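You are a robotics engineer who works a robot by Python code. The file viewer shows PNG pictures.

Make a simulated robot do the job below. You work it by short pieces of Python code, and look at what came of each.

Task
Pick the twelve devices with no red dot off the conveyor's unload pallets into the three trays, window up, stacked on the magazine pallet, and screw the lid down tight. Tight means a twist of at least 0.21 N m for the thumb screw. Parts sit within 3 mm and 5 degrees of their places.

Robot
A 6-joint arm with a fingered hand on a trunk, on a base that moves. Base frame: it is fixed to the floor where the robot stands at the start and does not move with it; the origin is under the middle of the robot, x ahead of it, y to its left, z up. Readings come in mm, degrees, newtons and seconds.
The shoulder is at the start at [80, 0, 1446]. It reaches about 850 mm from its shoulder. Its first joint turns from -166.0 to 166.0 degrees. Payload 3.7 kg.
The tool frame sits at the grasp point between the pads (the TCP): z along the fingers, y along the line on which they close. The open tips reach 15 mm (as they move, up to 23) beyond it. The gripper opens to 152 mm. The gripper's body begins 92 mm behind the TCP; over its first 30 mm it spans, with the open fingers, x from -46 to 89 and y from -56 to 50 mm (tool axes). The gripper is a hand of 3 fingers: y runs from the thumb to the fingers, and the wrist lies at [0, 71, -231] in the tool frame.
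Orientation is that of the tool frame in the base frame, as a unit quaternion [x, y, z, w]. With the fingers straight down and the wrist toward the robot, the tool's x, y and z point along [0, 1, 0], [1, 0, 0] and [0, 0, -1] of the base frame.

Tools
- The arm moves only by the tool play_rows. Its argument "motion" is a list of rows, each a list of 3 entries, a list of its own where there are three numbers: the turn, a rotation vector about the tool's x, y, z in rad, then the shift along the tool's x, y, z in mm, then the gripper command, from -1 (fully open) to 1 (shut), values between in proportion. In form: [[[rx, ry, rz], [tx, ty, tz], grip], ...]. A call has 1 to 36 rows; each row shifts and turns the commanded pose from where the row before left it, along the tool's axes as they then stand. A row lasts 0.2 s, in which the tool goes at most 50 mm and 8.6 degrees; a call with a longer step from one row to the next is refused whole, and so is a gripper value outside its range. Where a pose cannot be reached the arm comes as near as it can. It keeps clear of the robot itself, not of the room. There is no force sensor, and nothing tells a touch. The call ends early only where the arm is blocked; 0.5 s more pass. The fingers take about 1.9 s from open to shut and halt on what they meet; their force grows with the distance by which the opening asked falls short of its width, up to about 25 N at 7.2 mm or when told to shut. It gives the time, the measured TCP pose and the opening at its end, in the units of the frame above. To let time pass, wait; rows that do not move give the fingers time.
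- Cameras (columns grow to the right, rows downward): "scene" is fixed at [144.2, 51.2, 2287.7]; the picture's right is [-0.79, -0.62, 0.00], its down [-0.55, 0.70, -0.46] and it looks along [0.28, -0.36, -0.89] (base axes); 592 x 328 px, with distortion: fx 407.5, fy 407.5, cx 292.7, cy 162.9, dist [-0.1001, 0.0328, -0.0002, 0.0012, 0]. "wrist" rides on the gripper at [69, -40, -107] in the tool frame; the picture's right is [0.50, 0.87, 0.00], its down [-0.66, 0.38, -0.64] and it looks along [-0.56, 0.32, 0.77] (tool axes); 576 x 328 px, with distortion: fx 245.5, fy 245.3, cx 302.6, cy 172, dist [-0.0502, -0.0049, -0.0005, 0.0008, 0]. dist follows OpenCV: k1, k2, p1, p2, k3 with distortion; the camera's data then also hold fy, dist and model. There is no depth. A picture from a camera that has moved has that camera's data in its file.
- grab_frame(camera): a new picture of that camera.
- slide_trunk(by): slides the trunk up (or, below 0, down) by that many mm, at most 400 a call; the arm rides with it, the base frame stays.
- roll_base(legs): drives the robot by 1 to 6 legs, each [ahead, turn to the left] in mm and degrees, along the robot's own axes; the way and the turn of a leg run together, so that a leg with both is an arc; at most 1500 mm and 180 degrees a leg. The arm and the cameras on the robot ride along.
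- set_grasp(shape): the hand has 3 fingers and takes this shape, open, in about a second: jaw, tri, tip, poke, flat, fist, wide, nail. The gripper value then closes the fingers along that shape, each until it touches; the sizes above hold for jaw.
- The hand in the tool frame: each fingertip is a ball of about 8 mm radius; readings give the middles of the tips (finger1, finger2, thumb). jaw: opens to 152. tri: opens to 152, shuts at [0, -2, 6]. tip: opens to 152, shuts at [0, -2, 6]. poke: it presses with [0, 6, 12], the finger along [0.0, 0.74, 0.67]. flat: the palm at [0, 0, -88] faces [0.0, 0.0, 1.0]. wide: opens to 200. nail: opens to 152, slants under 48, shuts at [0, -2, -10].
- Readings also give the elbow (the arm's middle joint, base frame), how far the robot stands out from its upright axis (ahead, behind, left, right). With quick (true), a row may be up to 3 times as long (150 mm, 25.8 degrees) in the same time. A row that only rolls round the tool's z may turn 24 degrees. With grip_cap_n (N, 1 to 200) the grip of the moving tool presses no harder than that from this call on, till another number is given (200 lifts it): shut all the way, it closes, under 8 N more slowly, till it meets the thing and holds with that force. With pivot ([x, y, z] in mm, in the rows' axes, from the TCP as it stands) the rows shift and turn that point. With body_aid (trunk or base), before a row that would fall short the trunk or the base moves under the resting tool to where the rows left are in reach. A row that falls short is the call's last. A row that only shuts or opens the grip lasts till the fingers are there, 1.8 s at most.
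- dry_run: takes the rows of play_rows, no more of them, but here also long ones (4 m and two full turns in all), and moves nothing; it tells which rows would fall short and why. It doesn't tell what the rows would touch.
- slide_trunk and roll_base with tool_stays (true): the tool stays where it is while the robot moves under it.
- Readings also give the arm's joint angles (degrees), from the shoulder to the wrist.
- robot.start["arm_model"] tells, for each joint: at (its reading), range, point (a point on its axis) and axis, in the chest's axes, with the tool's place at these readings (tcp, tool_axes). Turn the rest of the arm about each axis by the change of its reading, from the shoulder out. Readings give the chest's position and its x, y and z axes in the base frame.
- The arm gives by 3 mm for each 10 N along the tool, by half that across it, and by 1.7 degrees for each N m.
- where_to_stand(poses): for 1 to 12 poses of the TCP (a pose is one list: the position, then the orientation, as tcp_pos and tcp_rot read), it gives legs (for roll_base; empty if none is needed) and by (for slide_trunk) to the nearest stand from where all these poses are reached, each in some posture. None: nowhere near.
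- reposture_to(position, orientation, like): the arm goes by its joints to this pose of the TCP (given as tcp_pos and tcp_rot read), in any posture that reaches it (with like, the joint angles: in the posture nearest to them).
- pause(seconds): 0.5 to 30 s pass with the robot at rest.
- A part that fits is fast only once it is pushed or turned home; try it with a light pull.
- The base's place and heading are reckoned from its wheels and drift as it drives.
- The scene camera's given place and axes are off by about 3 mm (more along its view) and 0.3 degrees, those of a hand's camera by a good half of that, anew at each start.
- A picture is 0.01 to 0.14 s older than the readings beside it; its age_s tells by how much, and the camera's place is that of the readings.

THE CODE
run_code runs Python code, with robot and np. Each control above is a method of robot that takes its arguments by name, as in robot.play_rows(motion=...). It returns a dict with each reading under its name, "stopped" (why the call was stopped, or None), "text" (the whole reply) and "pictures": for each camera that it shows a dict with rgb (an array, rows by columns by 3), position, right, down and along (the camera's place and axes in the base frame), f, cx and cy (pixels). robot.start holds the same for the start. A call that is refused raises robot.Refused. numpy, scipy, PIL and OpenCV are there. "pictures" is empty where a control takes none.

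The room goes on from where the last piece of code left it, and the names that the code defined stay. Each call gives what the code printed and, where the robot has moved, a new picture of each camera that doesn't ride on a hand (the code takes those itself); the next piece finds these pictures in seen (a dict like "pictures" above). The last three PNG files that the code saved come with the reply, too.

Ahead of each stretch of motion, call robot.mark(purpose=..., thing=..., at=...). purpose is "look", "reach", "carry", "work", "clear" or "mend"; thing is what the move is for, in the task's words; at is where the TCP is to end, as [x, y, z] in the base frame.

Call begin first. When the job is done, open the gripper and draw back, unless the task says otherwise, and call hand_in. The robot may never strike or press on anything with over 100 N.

Request:
begin()

```text
The code runs in /workdir/runs/start0.
time_s: 0.0
tcp_pos: [100.7, -422.1, 988.0]
tcp_rot: [0.708, 0.707, -0.001, 0.0]
finger_gap: 151.9
shape: jaw
fingertips: [[72.8, 41.9, 5.9], [-73.2, 42.0, 4.9], [0.4, -84.1, 6.1]]
joint angles: [77.7, 24.9, 0.0, 87.4, -43.7, -114.6, -95.8]
elbow: [117.3, -171.0, 1152.1]
trunk travel left (down, up): [-806.0, 34.0]
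robot x, y, heading: [0.8, -0.5, 0.3]
stands out: [268.0, 268.0, 304.0, 506.0]
chest position: [-0.0, 0.7, 1446.0]
chest axes: [[1.0, 0.0, 0.0], [0.0, 1.0, 0.0001], [0.0, -0.0001, 1.0]]
at 0 s; pictures: scene
```

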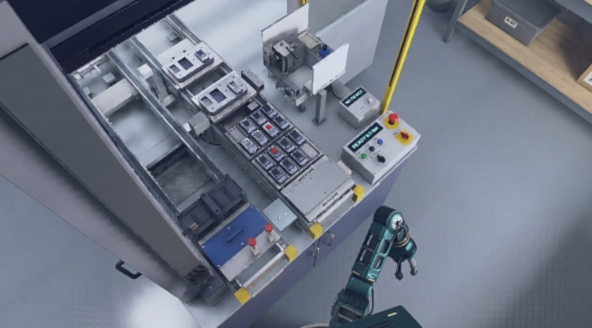

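```python
import pprint, os
from PIL import Image
for k,v in robot.start.items():
    if k!='pictures': print(k, ':', v)
print({k:(v if k!='rgb' else v.shape) for k,v in robot.start['pictures']['scene'].items()})
print([m for m in dir(robot) if not m.startswith('_')])
r=robot.grab_frame(camera='scene'); 
print(r.keys())
sc=r['pictures']['scene']
Image.fromarray(sc['rgb']).resize((592*3,328*3),Image.LANCZOS).save('s0.png')
Image.fromarray(sc['rgb'][30:310,130:430]).resize((1500,1400),Image.LANCZOS).save('s0c.png')
r=robot.grab_frame(camera='wrist'); w=r['pictures']['wrist']
print({k:(v if k!='rgb' else v.shape) for k,v in w.items()})
Image.fromarray(w['rgb']).resize((576*2,328*2),Image.LANCZOS).save('w0.png')
```

```text
stopped : None
text : time_s: 0.0
tcp_pos: [100.7, -422.1, 988.0]
tcp_rot: [0.708, 0.707, -0.001, 0.0]
finger_gap: 151.9
shape: jaw
fingertips: [[72.8, 41.9, 5.9], [-73.2, 42.0, 4.9], [0.4, -84.1, 6.1]]
joint angles: [77.7, 24.9, 0.0, 87.4, -43.7, -114.6, -95.8]
elbow: [117.3, -171.0, 1152.1]
trunk travel left (down, up): [-806.0, 34.0]
robot x, y, heading: [0.8, -0.5, 0.3]
stands out: [268.0, 268.0, 304.0, 506.0]
chest position: [-0.0, 0.7, 1446.0]
chest axes: [[1.0, 0.0, 0.0], [0.0, 1.0, 0.0001], [0.0, -0.0001, 1.0]]
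time_s : 0.0
tcp_pos : [100.7, -422.1, 988.0]
tcp_rot : [0.708, 0.707, -0.001, 0.0]
finger_gap : 151.9
shape : jaw
fingertips : [[72.8, 41.9, 5.9], [-73.2, 42.0, 4.9], [0.4, -84.1, 6.1]]
joint angles : [77.7, 24.9, 0.0, 87.4, -43.7, -114.6, -95.8]
elbow : [117.3, -171.0, 1152.1]
trunk travel left (down, up) : [-806.0, 34.0]
robot x, y, heading : [0.8, -0.5, 0.3]
stands out : [268.0, 268.0, 304.0, 506.0]
chest position : [-0.0, 0.7, 1446.0]
chest axes : [[1.0, 0.0, 0.0], [0.0, 1.0, 0.0001], [0.0, -0.0001, 1.0]]
arm_model : {'at': [77.71, 24.91, 0.0, 87.36, -43.7, -114.64, -95.85], 'range': [[-164.0, 164.0], [-66.0, 124.0], [0.0, 0.0], [2.0, 147.0], [-164.0, 164.0], [-115.0, 55.0], [-172.0, 172.0]], 'point': [[80.0, 0.2, 98.3], [80.0, 0.2, 0.1], [89.2, -41.9, -92.8], [117.4, -171.4, -294.7], [136.7, -260.1, -295.4], [171.8, -421.0, -227.9], [126.8, -421.0, -281.6]], 'axis': [[0.0, -0.0001, -1.0], [-0.9771, -0.2129, 0.0001], [0.0, 0.0, 0.0], [-0.9771, -0.2129, 0.0001], [0.197, -0.9041, 0.3791], [-0.7622, 0.102, 0.6393], [-0.6427, -0.0002, -0.7661]], 'slides': [False, False, False, False, False, False, False], 'tcp': [101.1, -421.0, -458.5], 'tool_axes': [[0.0, 1.0, -0.0002], [1.0, 0.0, 0.0002], [0.0002, -0.0002, -1.0]]}
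{'position': array([ 144.2,   51.2, 2287.7]), 'right': array([-0.7871, -0.6168,  0.    ]), 'down': array([-0.5475,  0.6986, -0.4607]), 'along': array([ 0.2842, -0.3626, -0.8875]), 'f': 407.5, 'cx': 292.7, 'cy': 162.9, 'fy': 407.5, 'dist': array([-0.1001,  0.0328, -0.0002,  0.0012,  0.    ]), 'model': 'radial', 'age_s': 0.043, 'rgb': (328, 592, 3)}
['Refused', 'start']
dict_keys(['stopped', 'text', 'taken', 'pictures'])
{'position': array([  60.9, -353.3, 1094.6]), 'right': array([0.8661, 0.4998, 0.0029]), 'down': array([ 0.3811, -0.6642,  0.6431]), 'along': array([ 0.3234, -0.5559, -0.7658]), 'f': 245.5, 'cx': 302.6, 'cy': 172.0, 'fy': 245.3, 'dist': array([-0.0502, -0.0049, -0.0005,  0.0008,  0.    ]), 'model': 'radial', 'age_s': 0.018, 'rgb': (328, 576, 3)}
at 0 s; pictures: s0.png, s0c.png, w0.png
```

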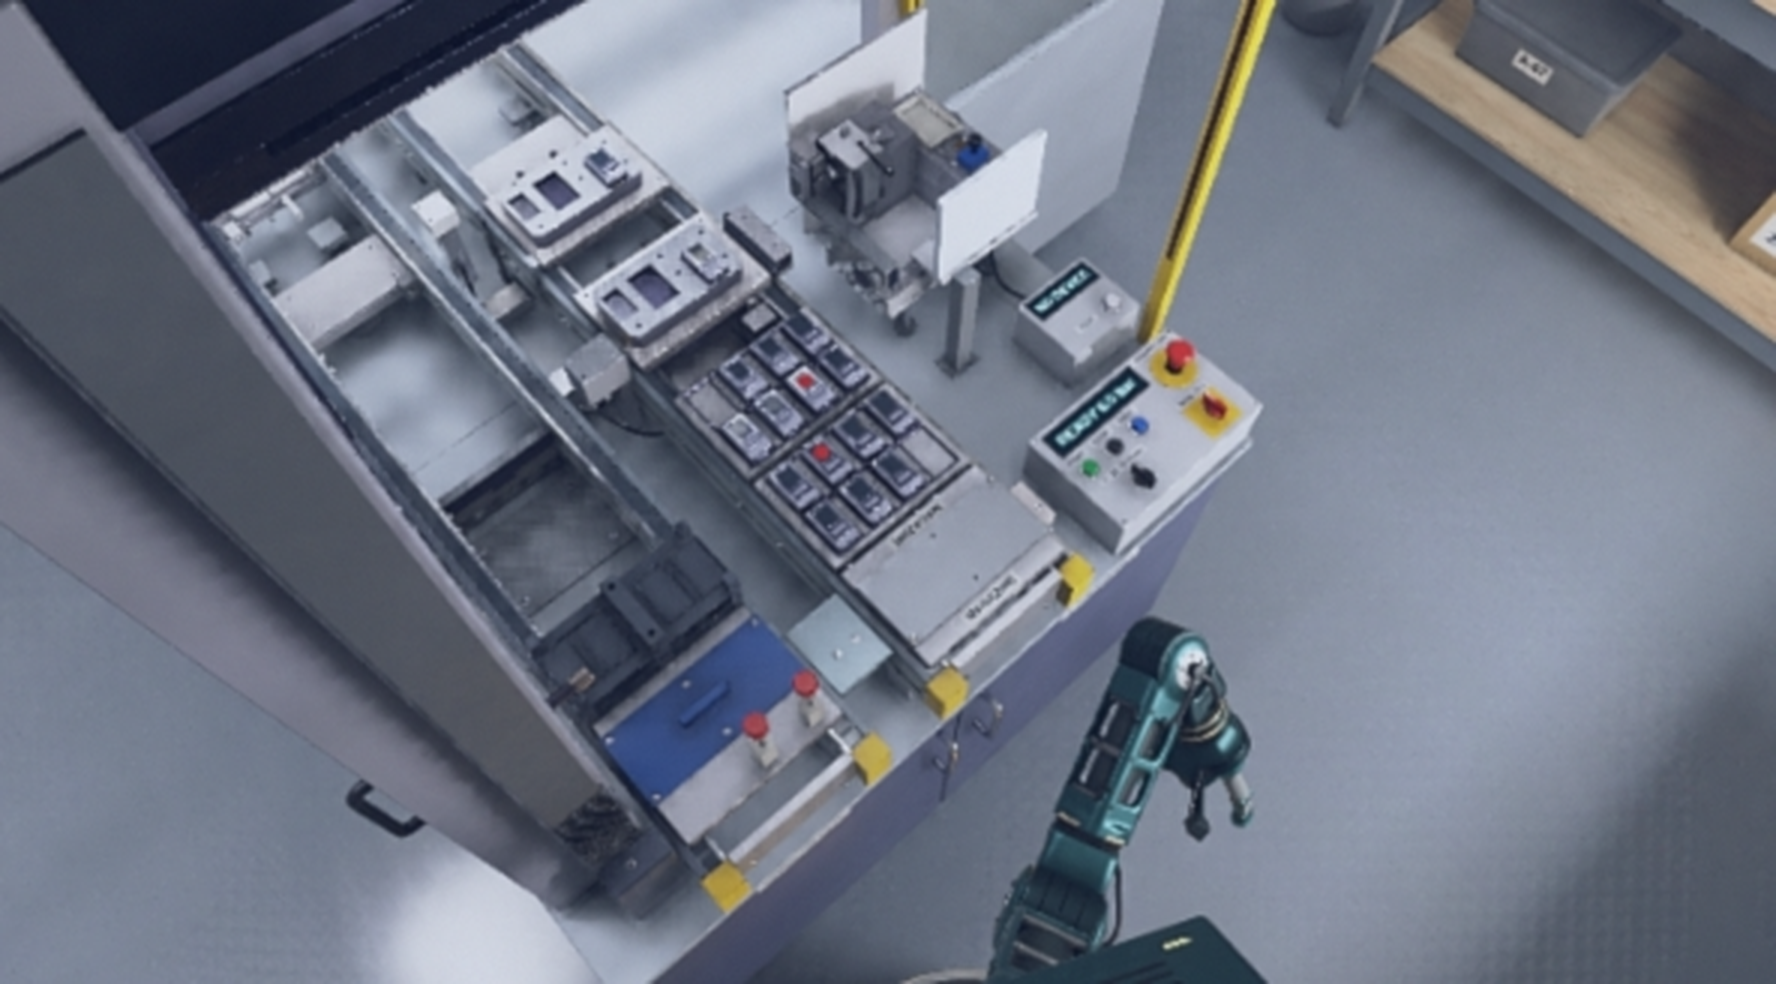

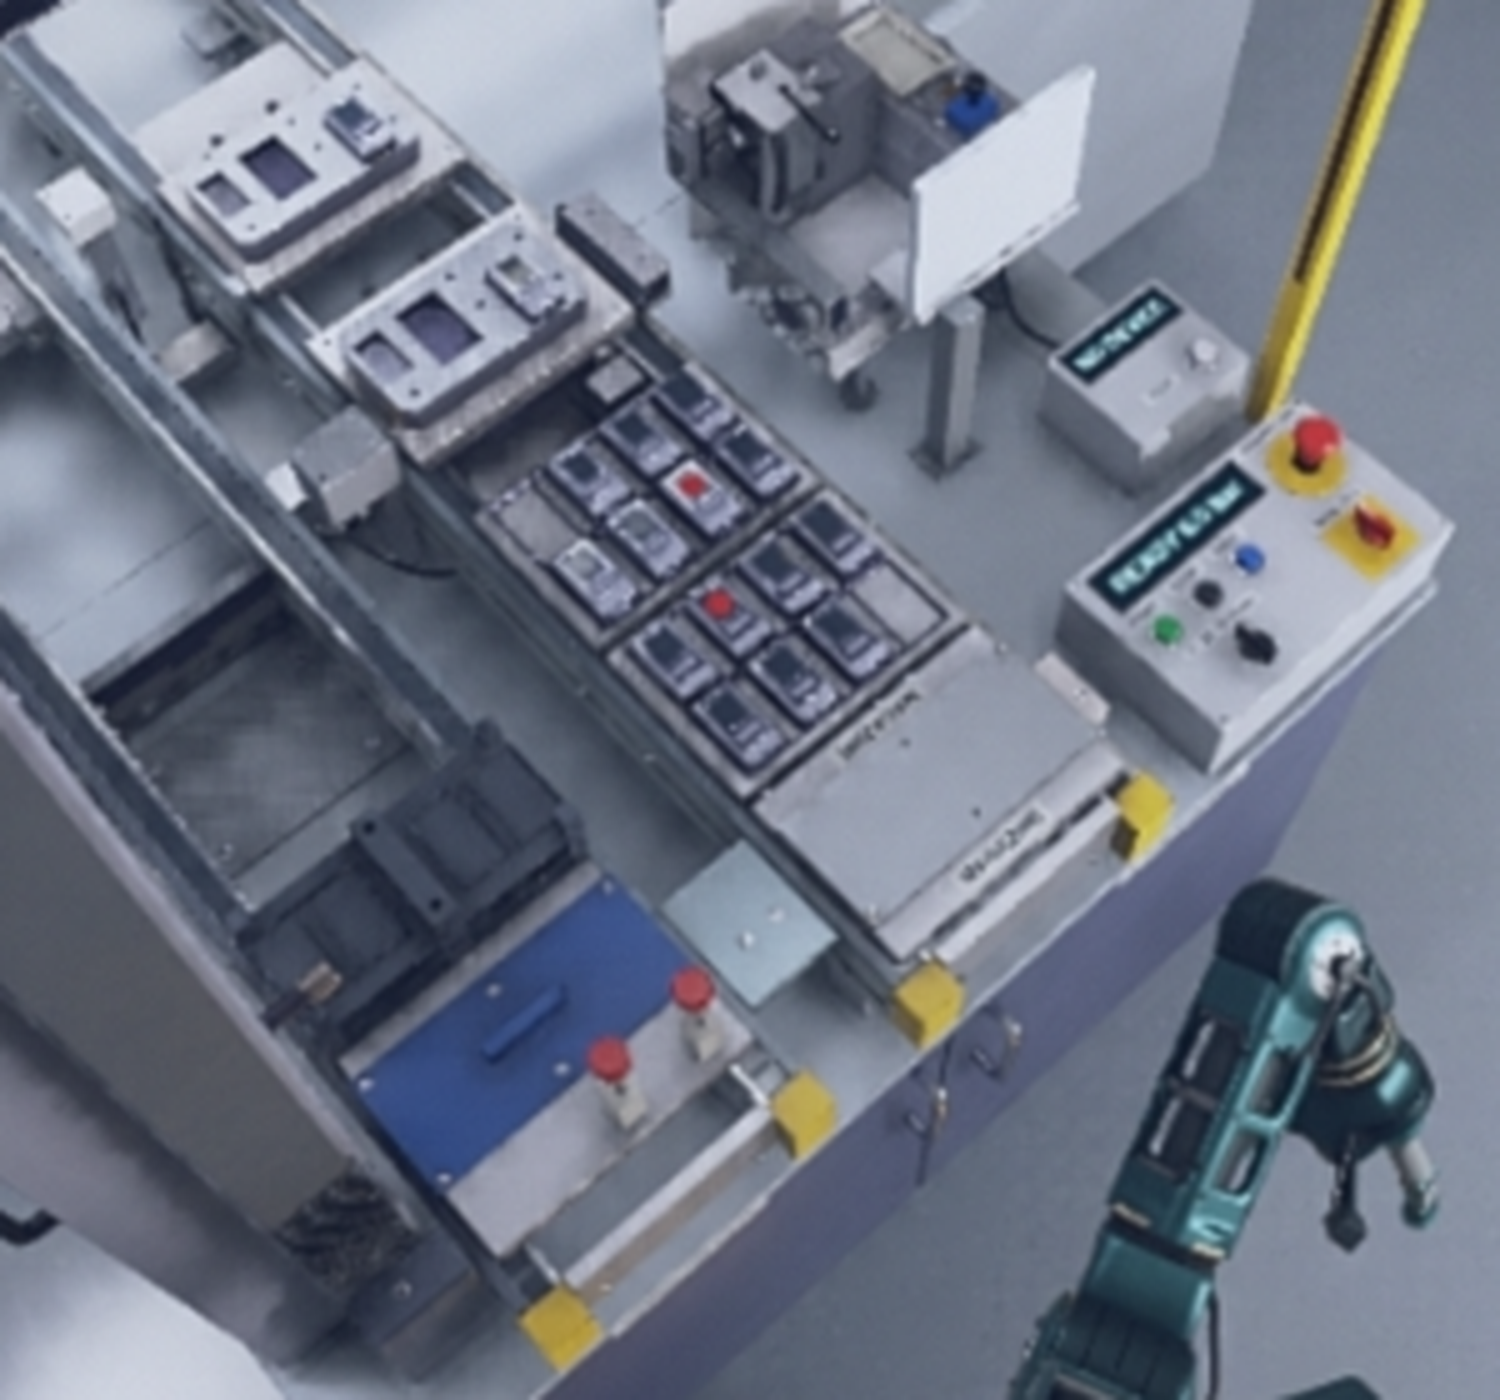

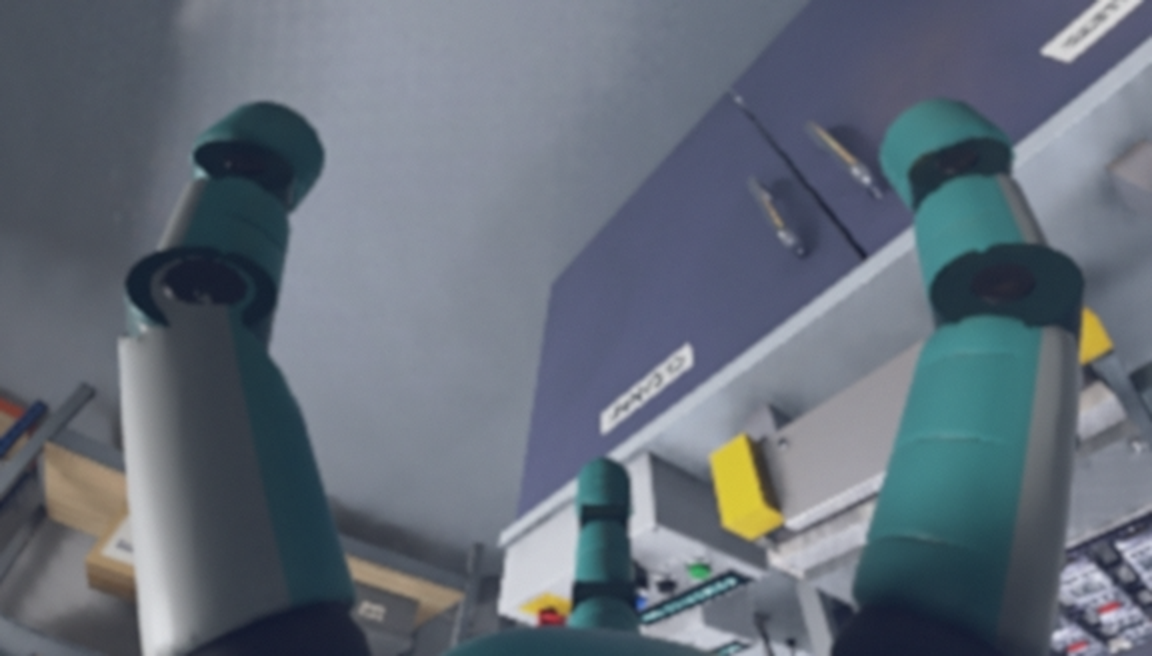

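```python
import cv2, pickle
from scipy.spatial.transform import Rotation as Rot
from PIL import ImageDraw
np.set_printoptions(precision=2,suppress=True,linewidth=160)
def Kof(c): return np.array([[c['f'],0,c['cx']],[0,c['fy'],c['cy']],[0,0,1.]])
def Rc(c):
    M=np.array([c['right'],c['down'],c['along']],float)
    U,S,Vt=np.linalg.svd(M); return U@Vt
def ray(c,uv):
    uv=np.array(uv,float).reshape(-1,1,2)
    n=cv2.undistortPointsIter(uv,Kof(c),np.array(c['dist'],float),None,None,(cv2.TERM_CRITERIA_COUNT|cv2.TERM_CRITERIA_EPS,50,1e-9)).reshape(-1,2)
    d=np.c_[n,np.ones(len(n))]@Rc(c)
    return d/np.linalg.norm(d,axis=1,keepdims=True)
def onz(c,uv,z):
    d=ray(c,uv); p=np.array(c['position'],float)
    return np.squeeze(p+d*((z-p[2])/d[:,2])[:,None])
def proj(c,P):
    P=np.array(P,float).reshape(-1,3)
    q=(P-np.array(c['position']))@Rc(c).T
    x=q[:,0]/q[:,2]; y=q[:,1]/q[:,2]; k1,k2,p1,p2,k3=c['dist']
    r2=x*x+y*y; s=1+k1*r2+k2*r2*r2+k3*r2**3
    xd=x*s+2*p1*x*y+p2*(r2+2*x*x); yd=y*s+p1*(r2+2*y*y)+2*p2*x*y
    out=np.c_[c['f']*xd+c['cx'],c['fy']*yd+c['cy']]
    out[(q[:,2]<=0)|(r2>3.2)]=-1e4
    return out
def tri(obs):
    A=np.zeros((3,3));b=np.zeros(3)
    for c,uv in obs:
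        d=ray(c,uv)[0];M=np.eye(3)-np.outer(d,d);A+=M;b+=M@np.array(c['position'])
    P=np.linalg.solve(A,b)
    return P,[np.round(proj(c,P)[0]-np.array(uv),1) for c,uv in obs]
def ortho(c,z,x0,x1,y0,y1,s=2.0,grid=50,name=None,gain=None,interp=cv2.INTER_CUBIC):
    # picture: up = +x, left = +y
    H=int((x1-x0)*s);W=int((y1-y0)*s)
    X=x1-(np.arange(H)+.5)/s;Y=y1-(np.arange(W)+.5)/s
    XX,YY=np.meshgrid(X,Y,indexing='ij')
    uv=proj(c,np.c_[XX.ravel(),YY.ravel(),np.full(XX.size,z)]).astype(np.float32)
    im=cv2.remap(c['rgb'],uv[:,0].reshape(H,W),uv[:,1].reshape(H,W),interp)
    if gain: im=(255*(im/255.)**gain).astype(np.uint8)
    raw=im.copy()
    I=Image.fromarray(im);D=ImageDraw.Draw(I)
    if grid:
        for x in np.arange(np.ceil(x0/grid)*grid,x1,grid):
            v=(x1-x)*s;D.line([(0,v),(12,v)],fill=(255,255,0));D.text((14,v-5),str(int(x)),fill=(255,255,0))
            for y in np.arange(np.ceil(y0/grid)*grid,y1,grid):
                u=(y1-y)*s;D.line([(u-2,v),(u+2,v)],fill=(255,255,0));D.line([(u,v-2),(u,v+2)],fill=(255,255,0))
        for y in np.arange(np.ceil(y0/grid)*grid,y1,grid):
            u=(y1-y)*s;D.line([(u,0),(u,12)],fill=(255,255,0));D.text((u-10,14),str(int(y)),fill=(255,255,0))
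    if name: I.save(name)
    return I
def crop(c,u0,v0,u1,v1,s,name,gain=None,grid=10):
    im=c['rgb'][v0:v1,u0:u1]
    if gain: im=(255*(im/255.)**gain).astype(np.uint8)
    I=Image.fromarray(im).resize(((u1-u0)*s,(v1-v0)*s),Image.BICUBIC);D=ImageDraw.Draw(I)
    if grid:
        for u in range(-(-u0//grid)*grid,u1,grid):
            x=(u-u0+.5)*s;D.line([(x,0),(x,8)],fill=(255,255,0));D.text((x-8,9),str(u),fill=(255,255,0))
        for v in range(-(-v0//grid)*grid,v1,grid):
            y=(v-v0+.5)*s;D.line([(0,y),(8,y)],fill=(255,255,0));D.text((10,y-5),str(v),fill=(255,255,0))
    if name: I.save(name)
    return I
sc0=sc;w0=w
print('green button',tri([(sc0,(363.3,155.6)),(w0,(349,284.5))]))
print('yellow',tri([(sc0,(358.5,189.5)),(w0,(377,262))]))
print('screw',tri([(sc0,(330,159.3)),(w0,(391.5,221.5))]))
crop(sc0,260,140,380,250,10,'a.png')
crop(w0,330,130,576,328,5,'b.png')
ortho(sc0,880,150,1100,-800,200,1.3,name='c.png')
```

```text
green button (array([ 397.26, -735.56,  859.88]), [array([ 1. , -0.3]), array([ 1.8, -0.8])])
yellow (array([ 324.12, -581.18,  905.32]), [array([ 1.2, -0.6]), array([ 2.8, -1.7])])
screw (array([ 545.56, -713.38,  667.26]), [array([-2.6,  2. ]), array([-4. ,  3.5])])
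at 0 s; pictures: a.png, b.png, c.png
```

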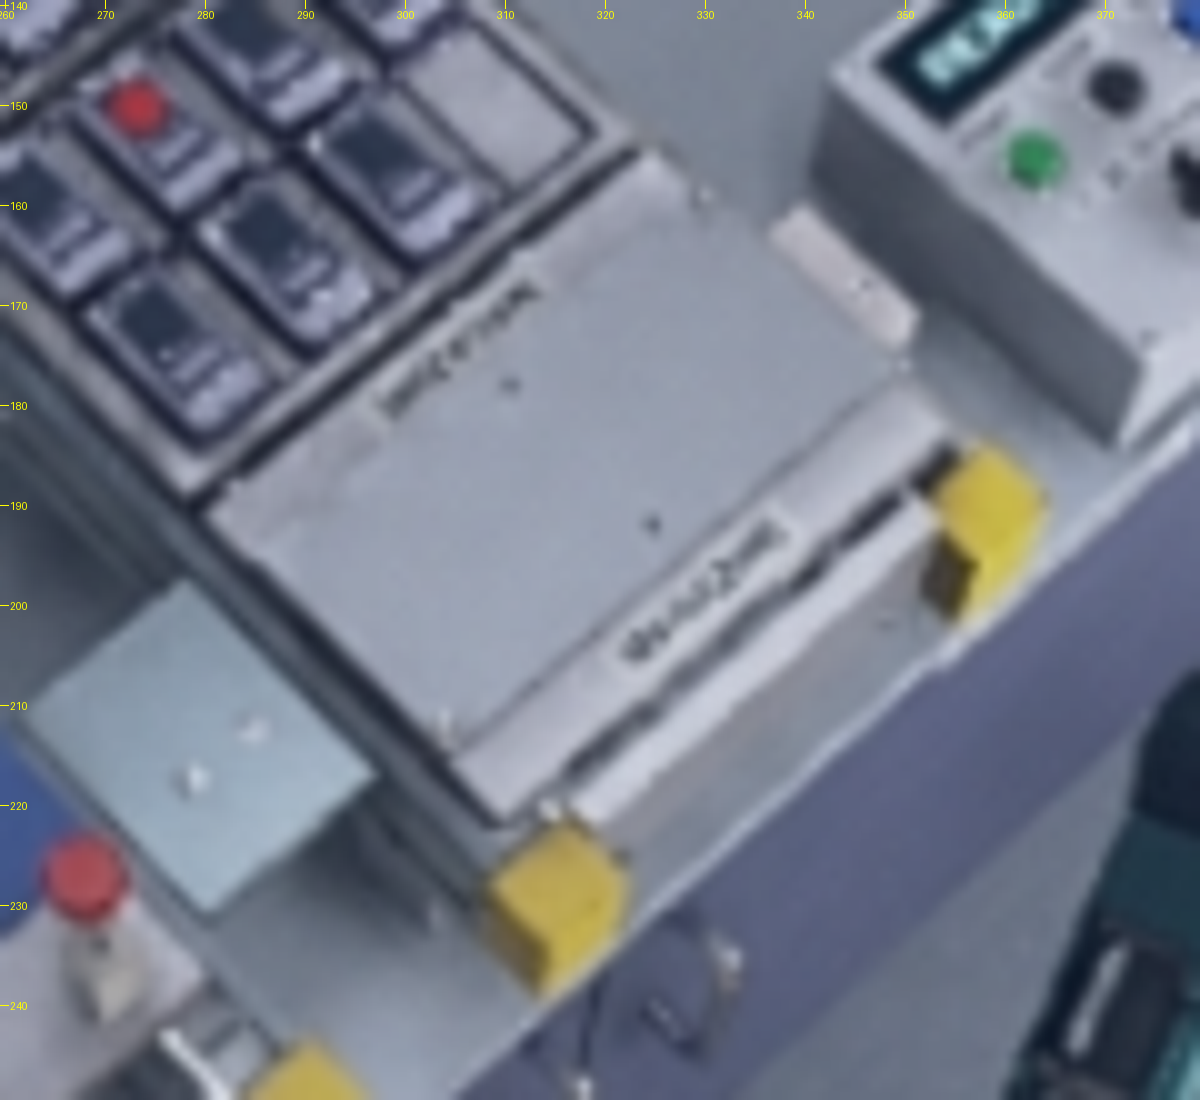

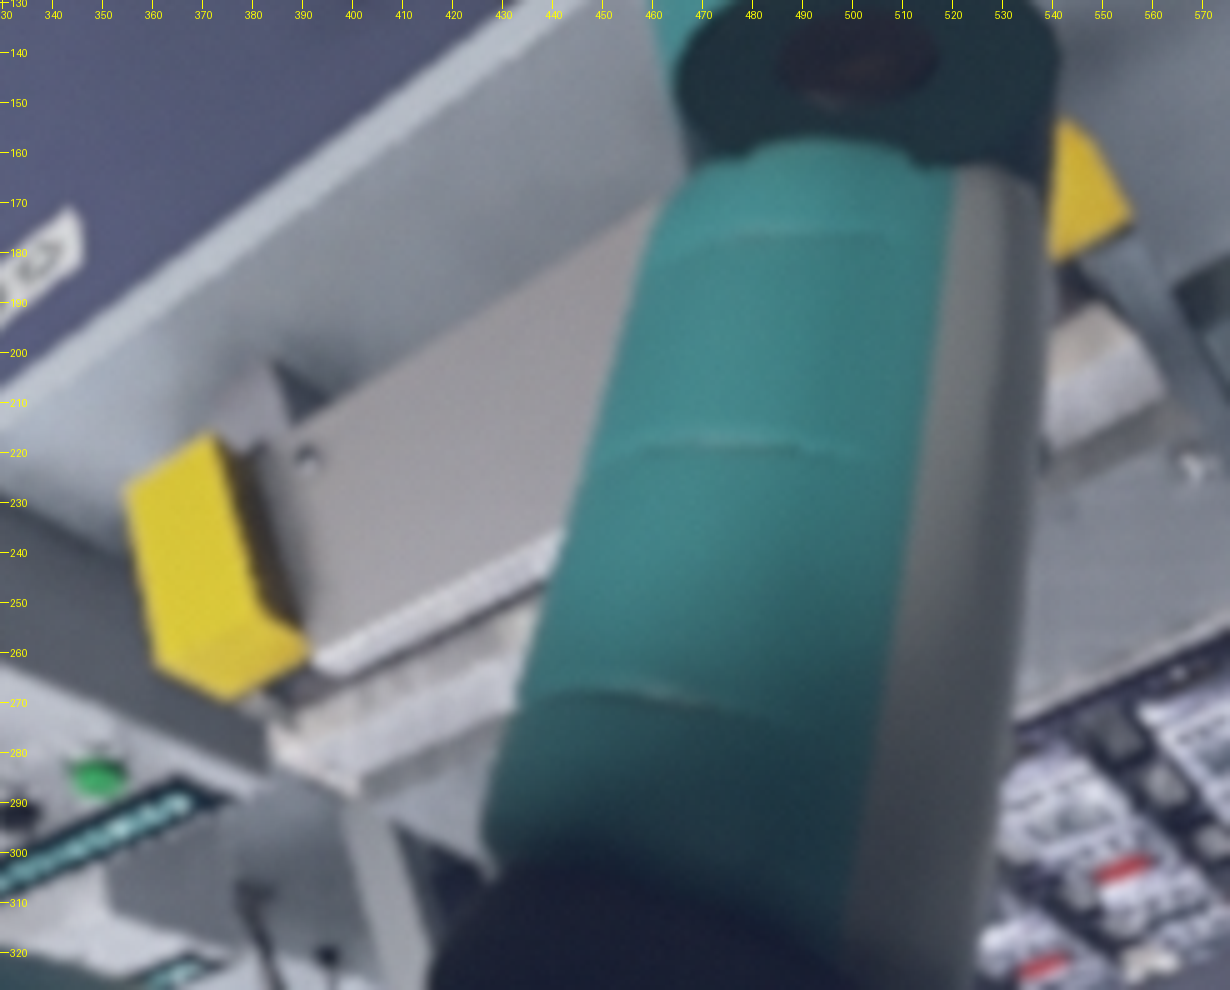

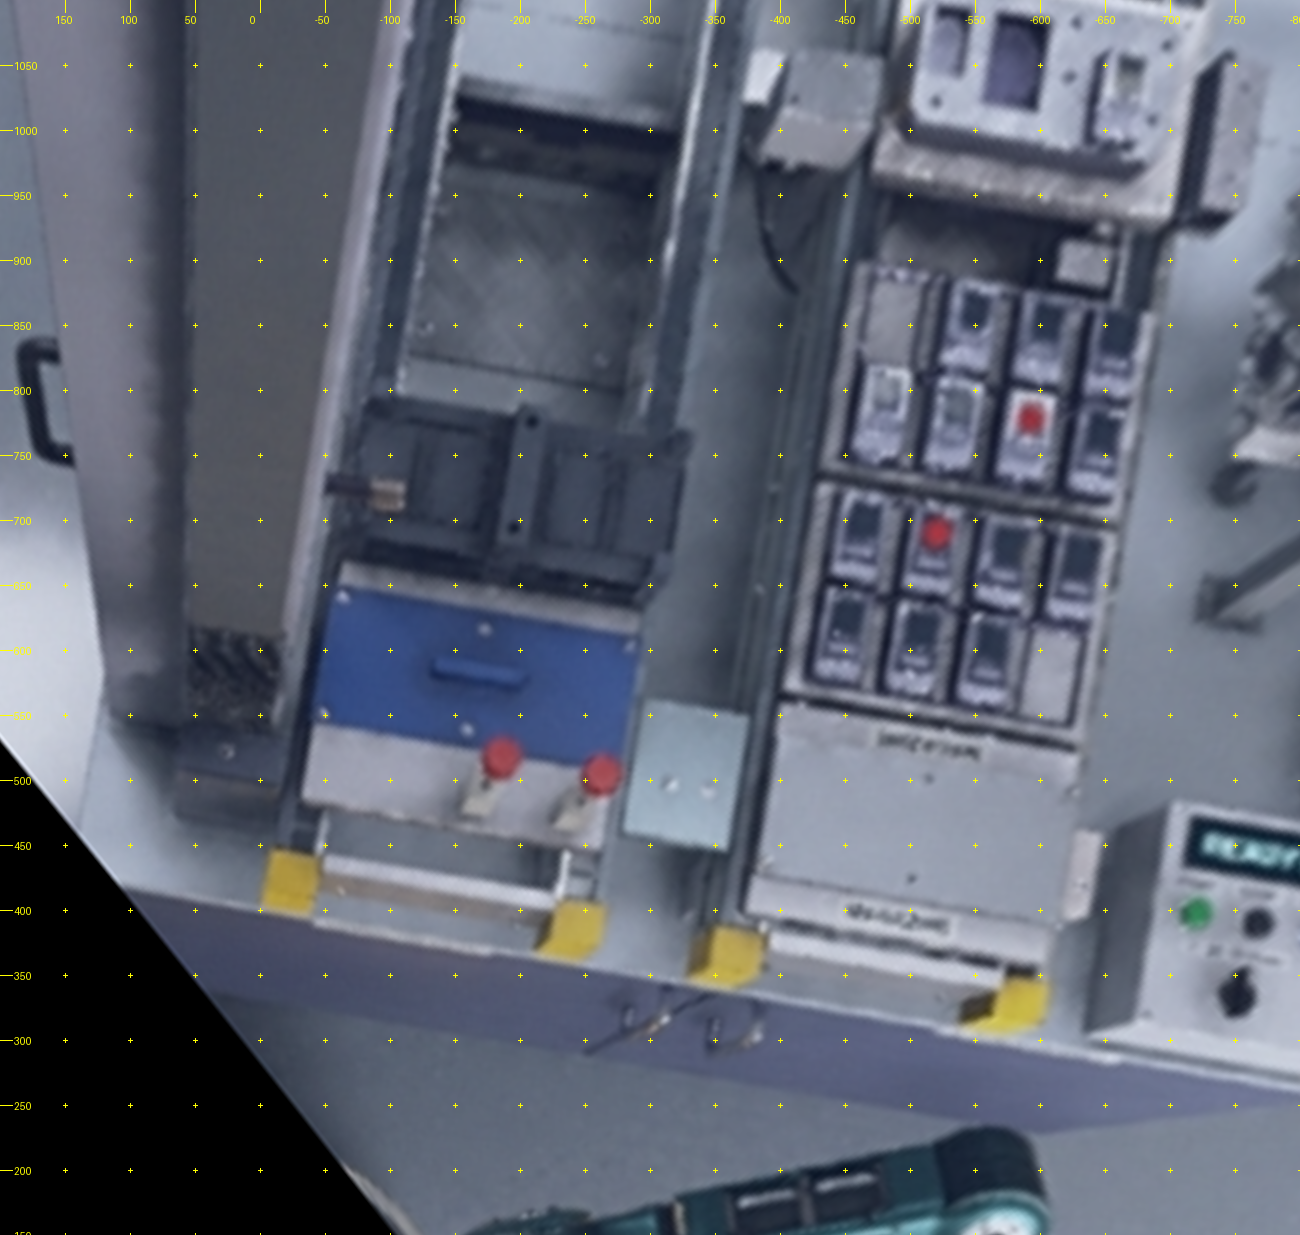

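```python
for a,b in [((358.5,183.5),(375,270)),((364,190),(360.5,262)),((358,196),(381,251.5)),((353,189.5),(392,260)),((273.3,150.3),(554,303)),((268.4,126.6),(538,323)),((304,212),(568,223)),((309.5,221.5),(541,206))]:
    print(tri([(sc0,a),(w0,b)]))
crop(sc0,165,165,300,300,10,'a.png',gain=0.7)
crop(sc0,215,90,335,200,10,'b.png',gain=0.9)
```

```text
(array([ 337.8 , -601.35,  905.15]), [array([ 1.2, -0.5]), array([ 2.6, -1.5])])
(array([ 306.01, -594.29,  903.1 ]), [array([ 1.6, -0.6]), array([ 3.8, -2.1])])
(array([ 311.48, -558.64,  904.02]), [array([ 1.1, -0.6]), array([ 2.7, -1.8])])
(array([ 341.04, -568.29,  904.37]), [array([ 1. , -0.5]), array([ 2.3, -1.5])])
(array([ 666.18, -501.07,  941.09]), [array([ 0.9, -0.9]), array([ 2.1, -1.8])])
(array([ 747.64, -569.92,  942.82]), [array([ 0.8, -0.7]), array([ 1.6, -1.3])])
(array([ 426.43, -378.58,  934.75]), [array([ 0.9, -1.4]), array([ 3.4, -4.1])])
(array([ 394.24, -376.65,  915.23]), [array([ 2.1, -3.3]), array([ 8.2, -9.9])])
at 0 s; pictures: a.png, b.png
```

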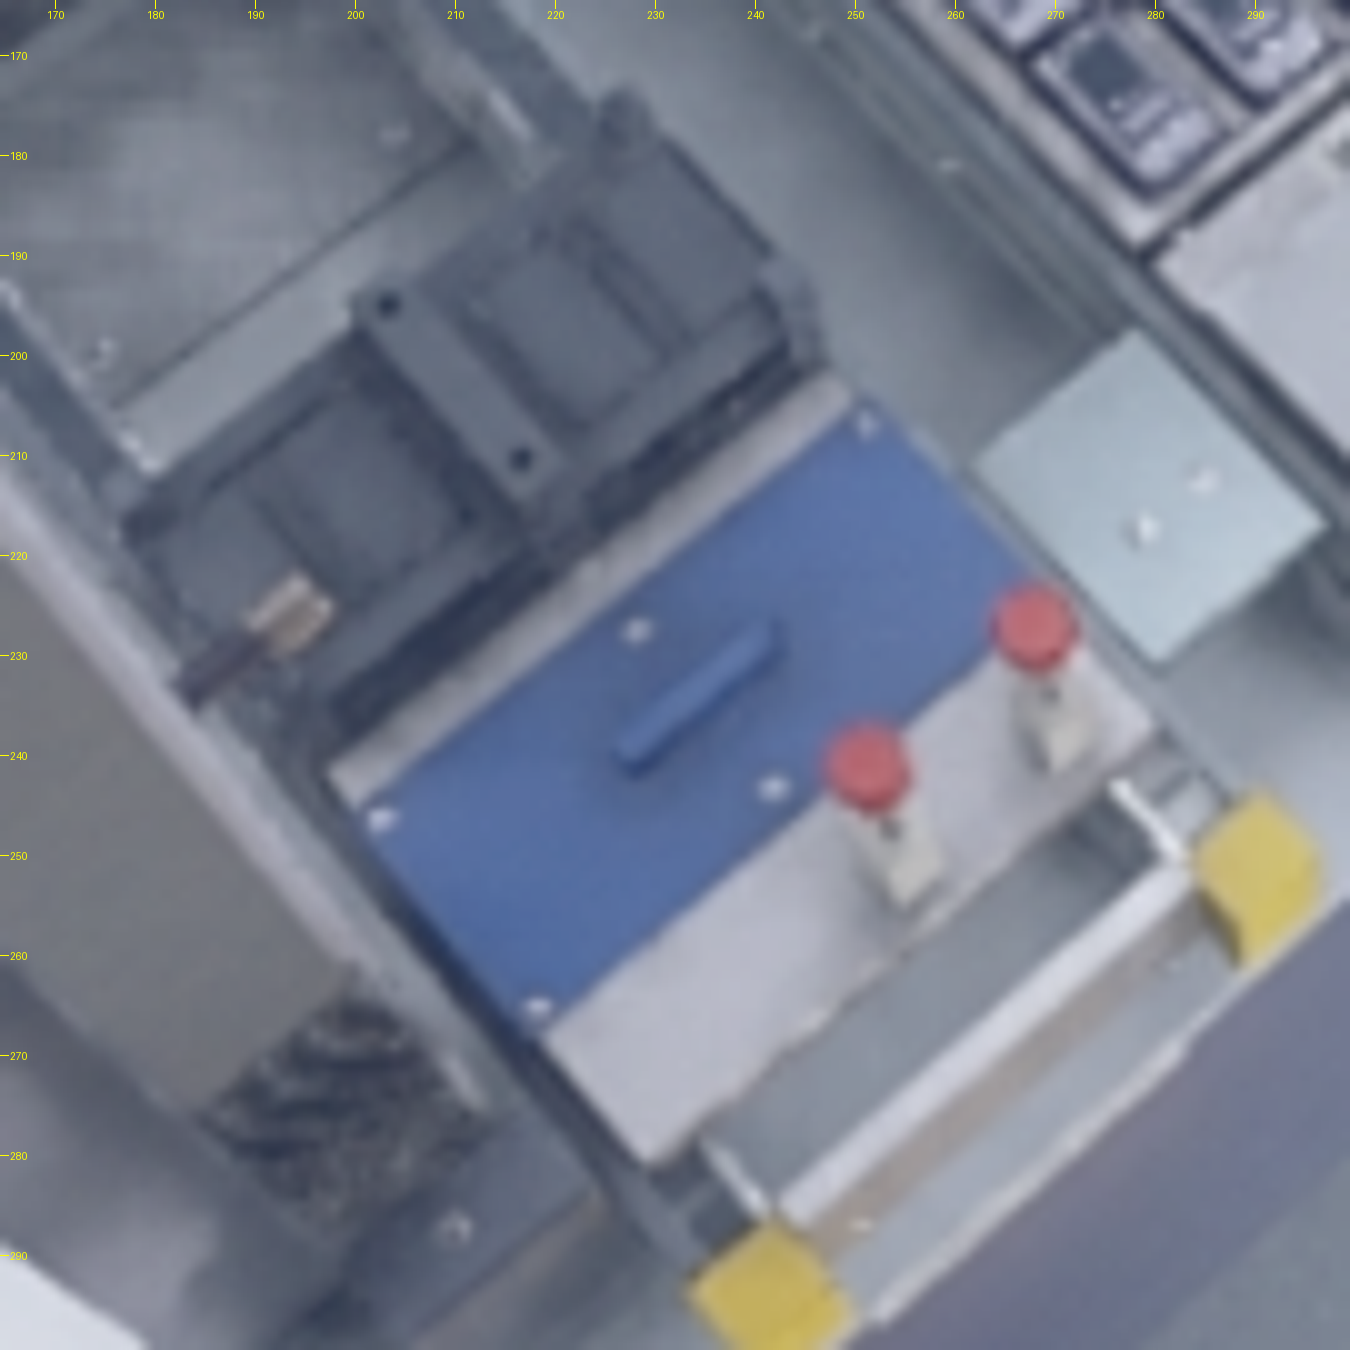

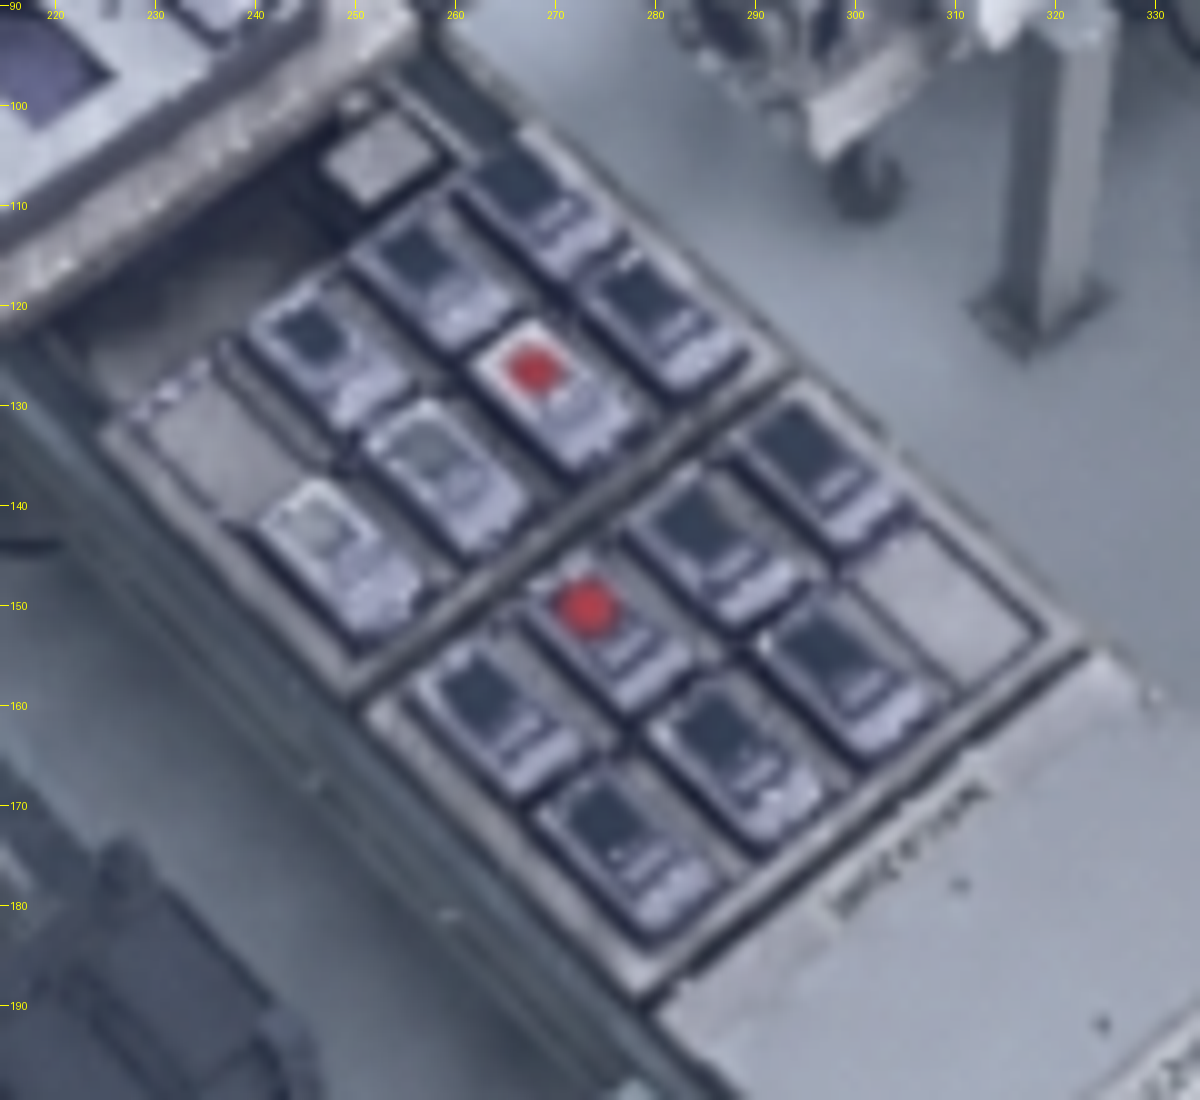

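```python
def line2(c1,a1,b1,c2,a2,b2):
    n1=np.cross(ray(c1,a1)[0],ray(c1,b1)[0]);n2=np.cross(ray(c2,a2)[0],ray(c2,b2)[0])
    d=np.cross(n1,n2);d/=np.linalg.norm(d)
    out=[]
    for uv in (a1,b1):
        r_=ray(c1,uv)[0];t=n2@(np.array(c2['position'])-c1['position'])/(n2@r_);out.append(c1['position']+t*r_)
    return d,out
print(line2(sc0,(352,206),(252,296),w0,(330,212),(446,130)))
am=robot.start['arm_model']
JI=[0,1,3,4,5,6]
q0=np.array(am['at']);PT=np.array(am['point']);AX=np.array(am['axis']);RG=np.array(am['range'])
T0p=np.array(am['tcp']);T0R=np.array(am['tool_axes']).T
def fk(q,pts=False):
    R=np.eye(3);t=np.zeros(3);P=[];A=[]
    for i in JI:
        a=R@(AX[i]/np.linalg.norm(AX[i]));p=R@PT[i]+t
        P.append(p);A.append(a)
        Ri=Rot.from_rotvec(a*np.radians(q[i]-q0[i])).as_matrix()
        t=Ri@(t-p)+p;R=Ri@R
    if pts: return R@T0p+t,R@T0R,np.array(P),np.array(A)
    return R@T0p+t,R@T0R
print(fk(np.zeros(7),True))
crop(sc0,0,0,300,328,4,'a.png',gain=0.6,grid=20)
crop(sc0,230,0,460,200,6,'b.png',gain=0.9,grid=20)
ortho(sc0,935,250,1150,-800,200,1.3,name='c.png',gain=0.8)
```

```text
(array([-0.16, -0.99, -0.04]), [array([ 325.95, -567.09,  758.06]), array([409.47, -49.24, 779.35])])
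(array([ 174.09,    0.1 , -825.06]), array([[ 0.  ,  0.77,  0.64],
       [ 1.  ,  0.  , -0.  ],
       [-0.  ,  0.64, -0.77]]), array([[  80.  ,    0.2 ,   98.3 ],
       [  79.99,    0.19,    0.1 ],
       [ 115.08,    0.17, -341.25],
       [  80.02,    0.13, -424.99],
       [  80.08,    0.1 , -602.97],
       [  80.07,    0.12, -673.03]]), array([[ 0., -0., -1.],
       [ 0., -1.,  0.],
       [ 0., -1.,  0.],
       [ 0., -0., -1.],
       [-0., -1.,  0.],
       [ 0., -0., -1.]]))
at 0 s; pictures: a.png, b.png, c.png
```

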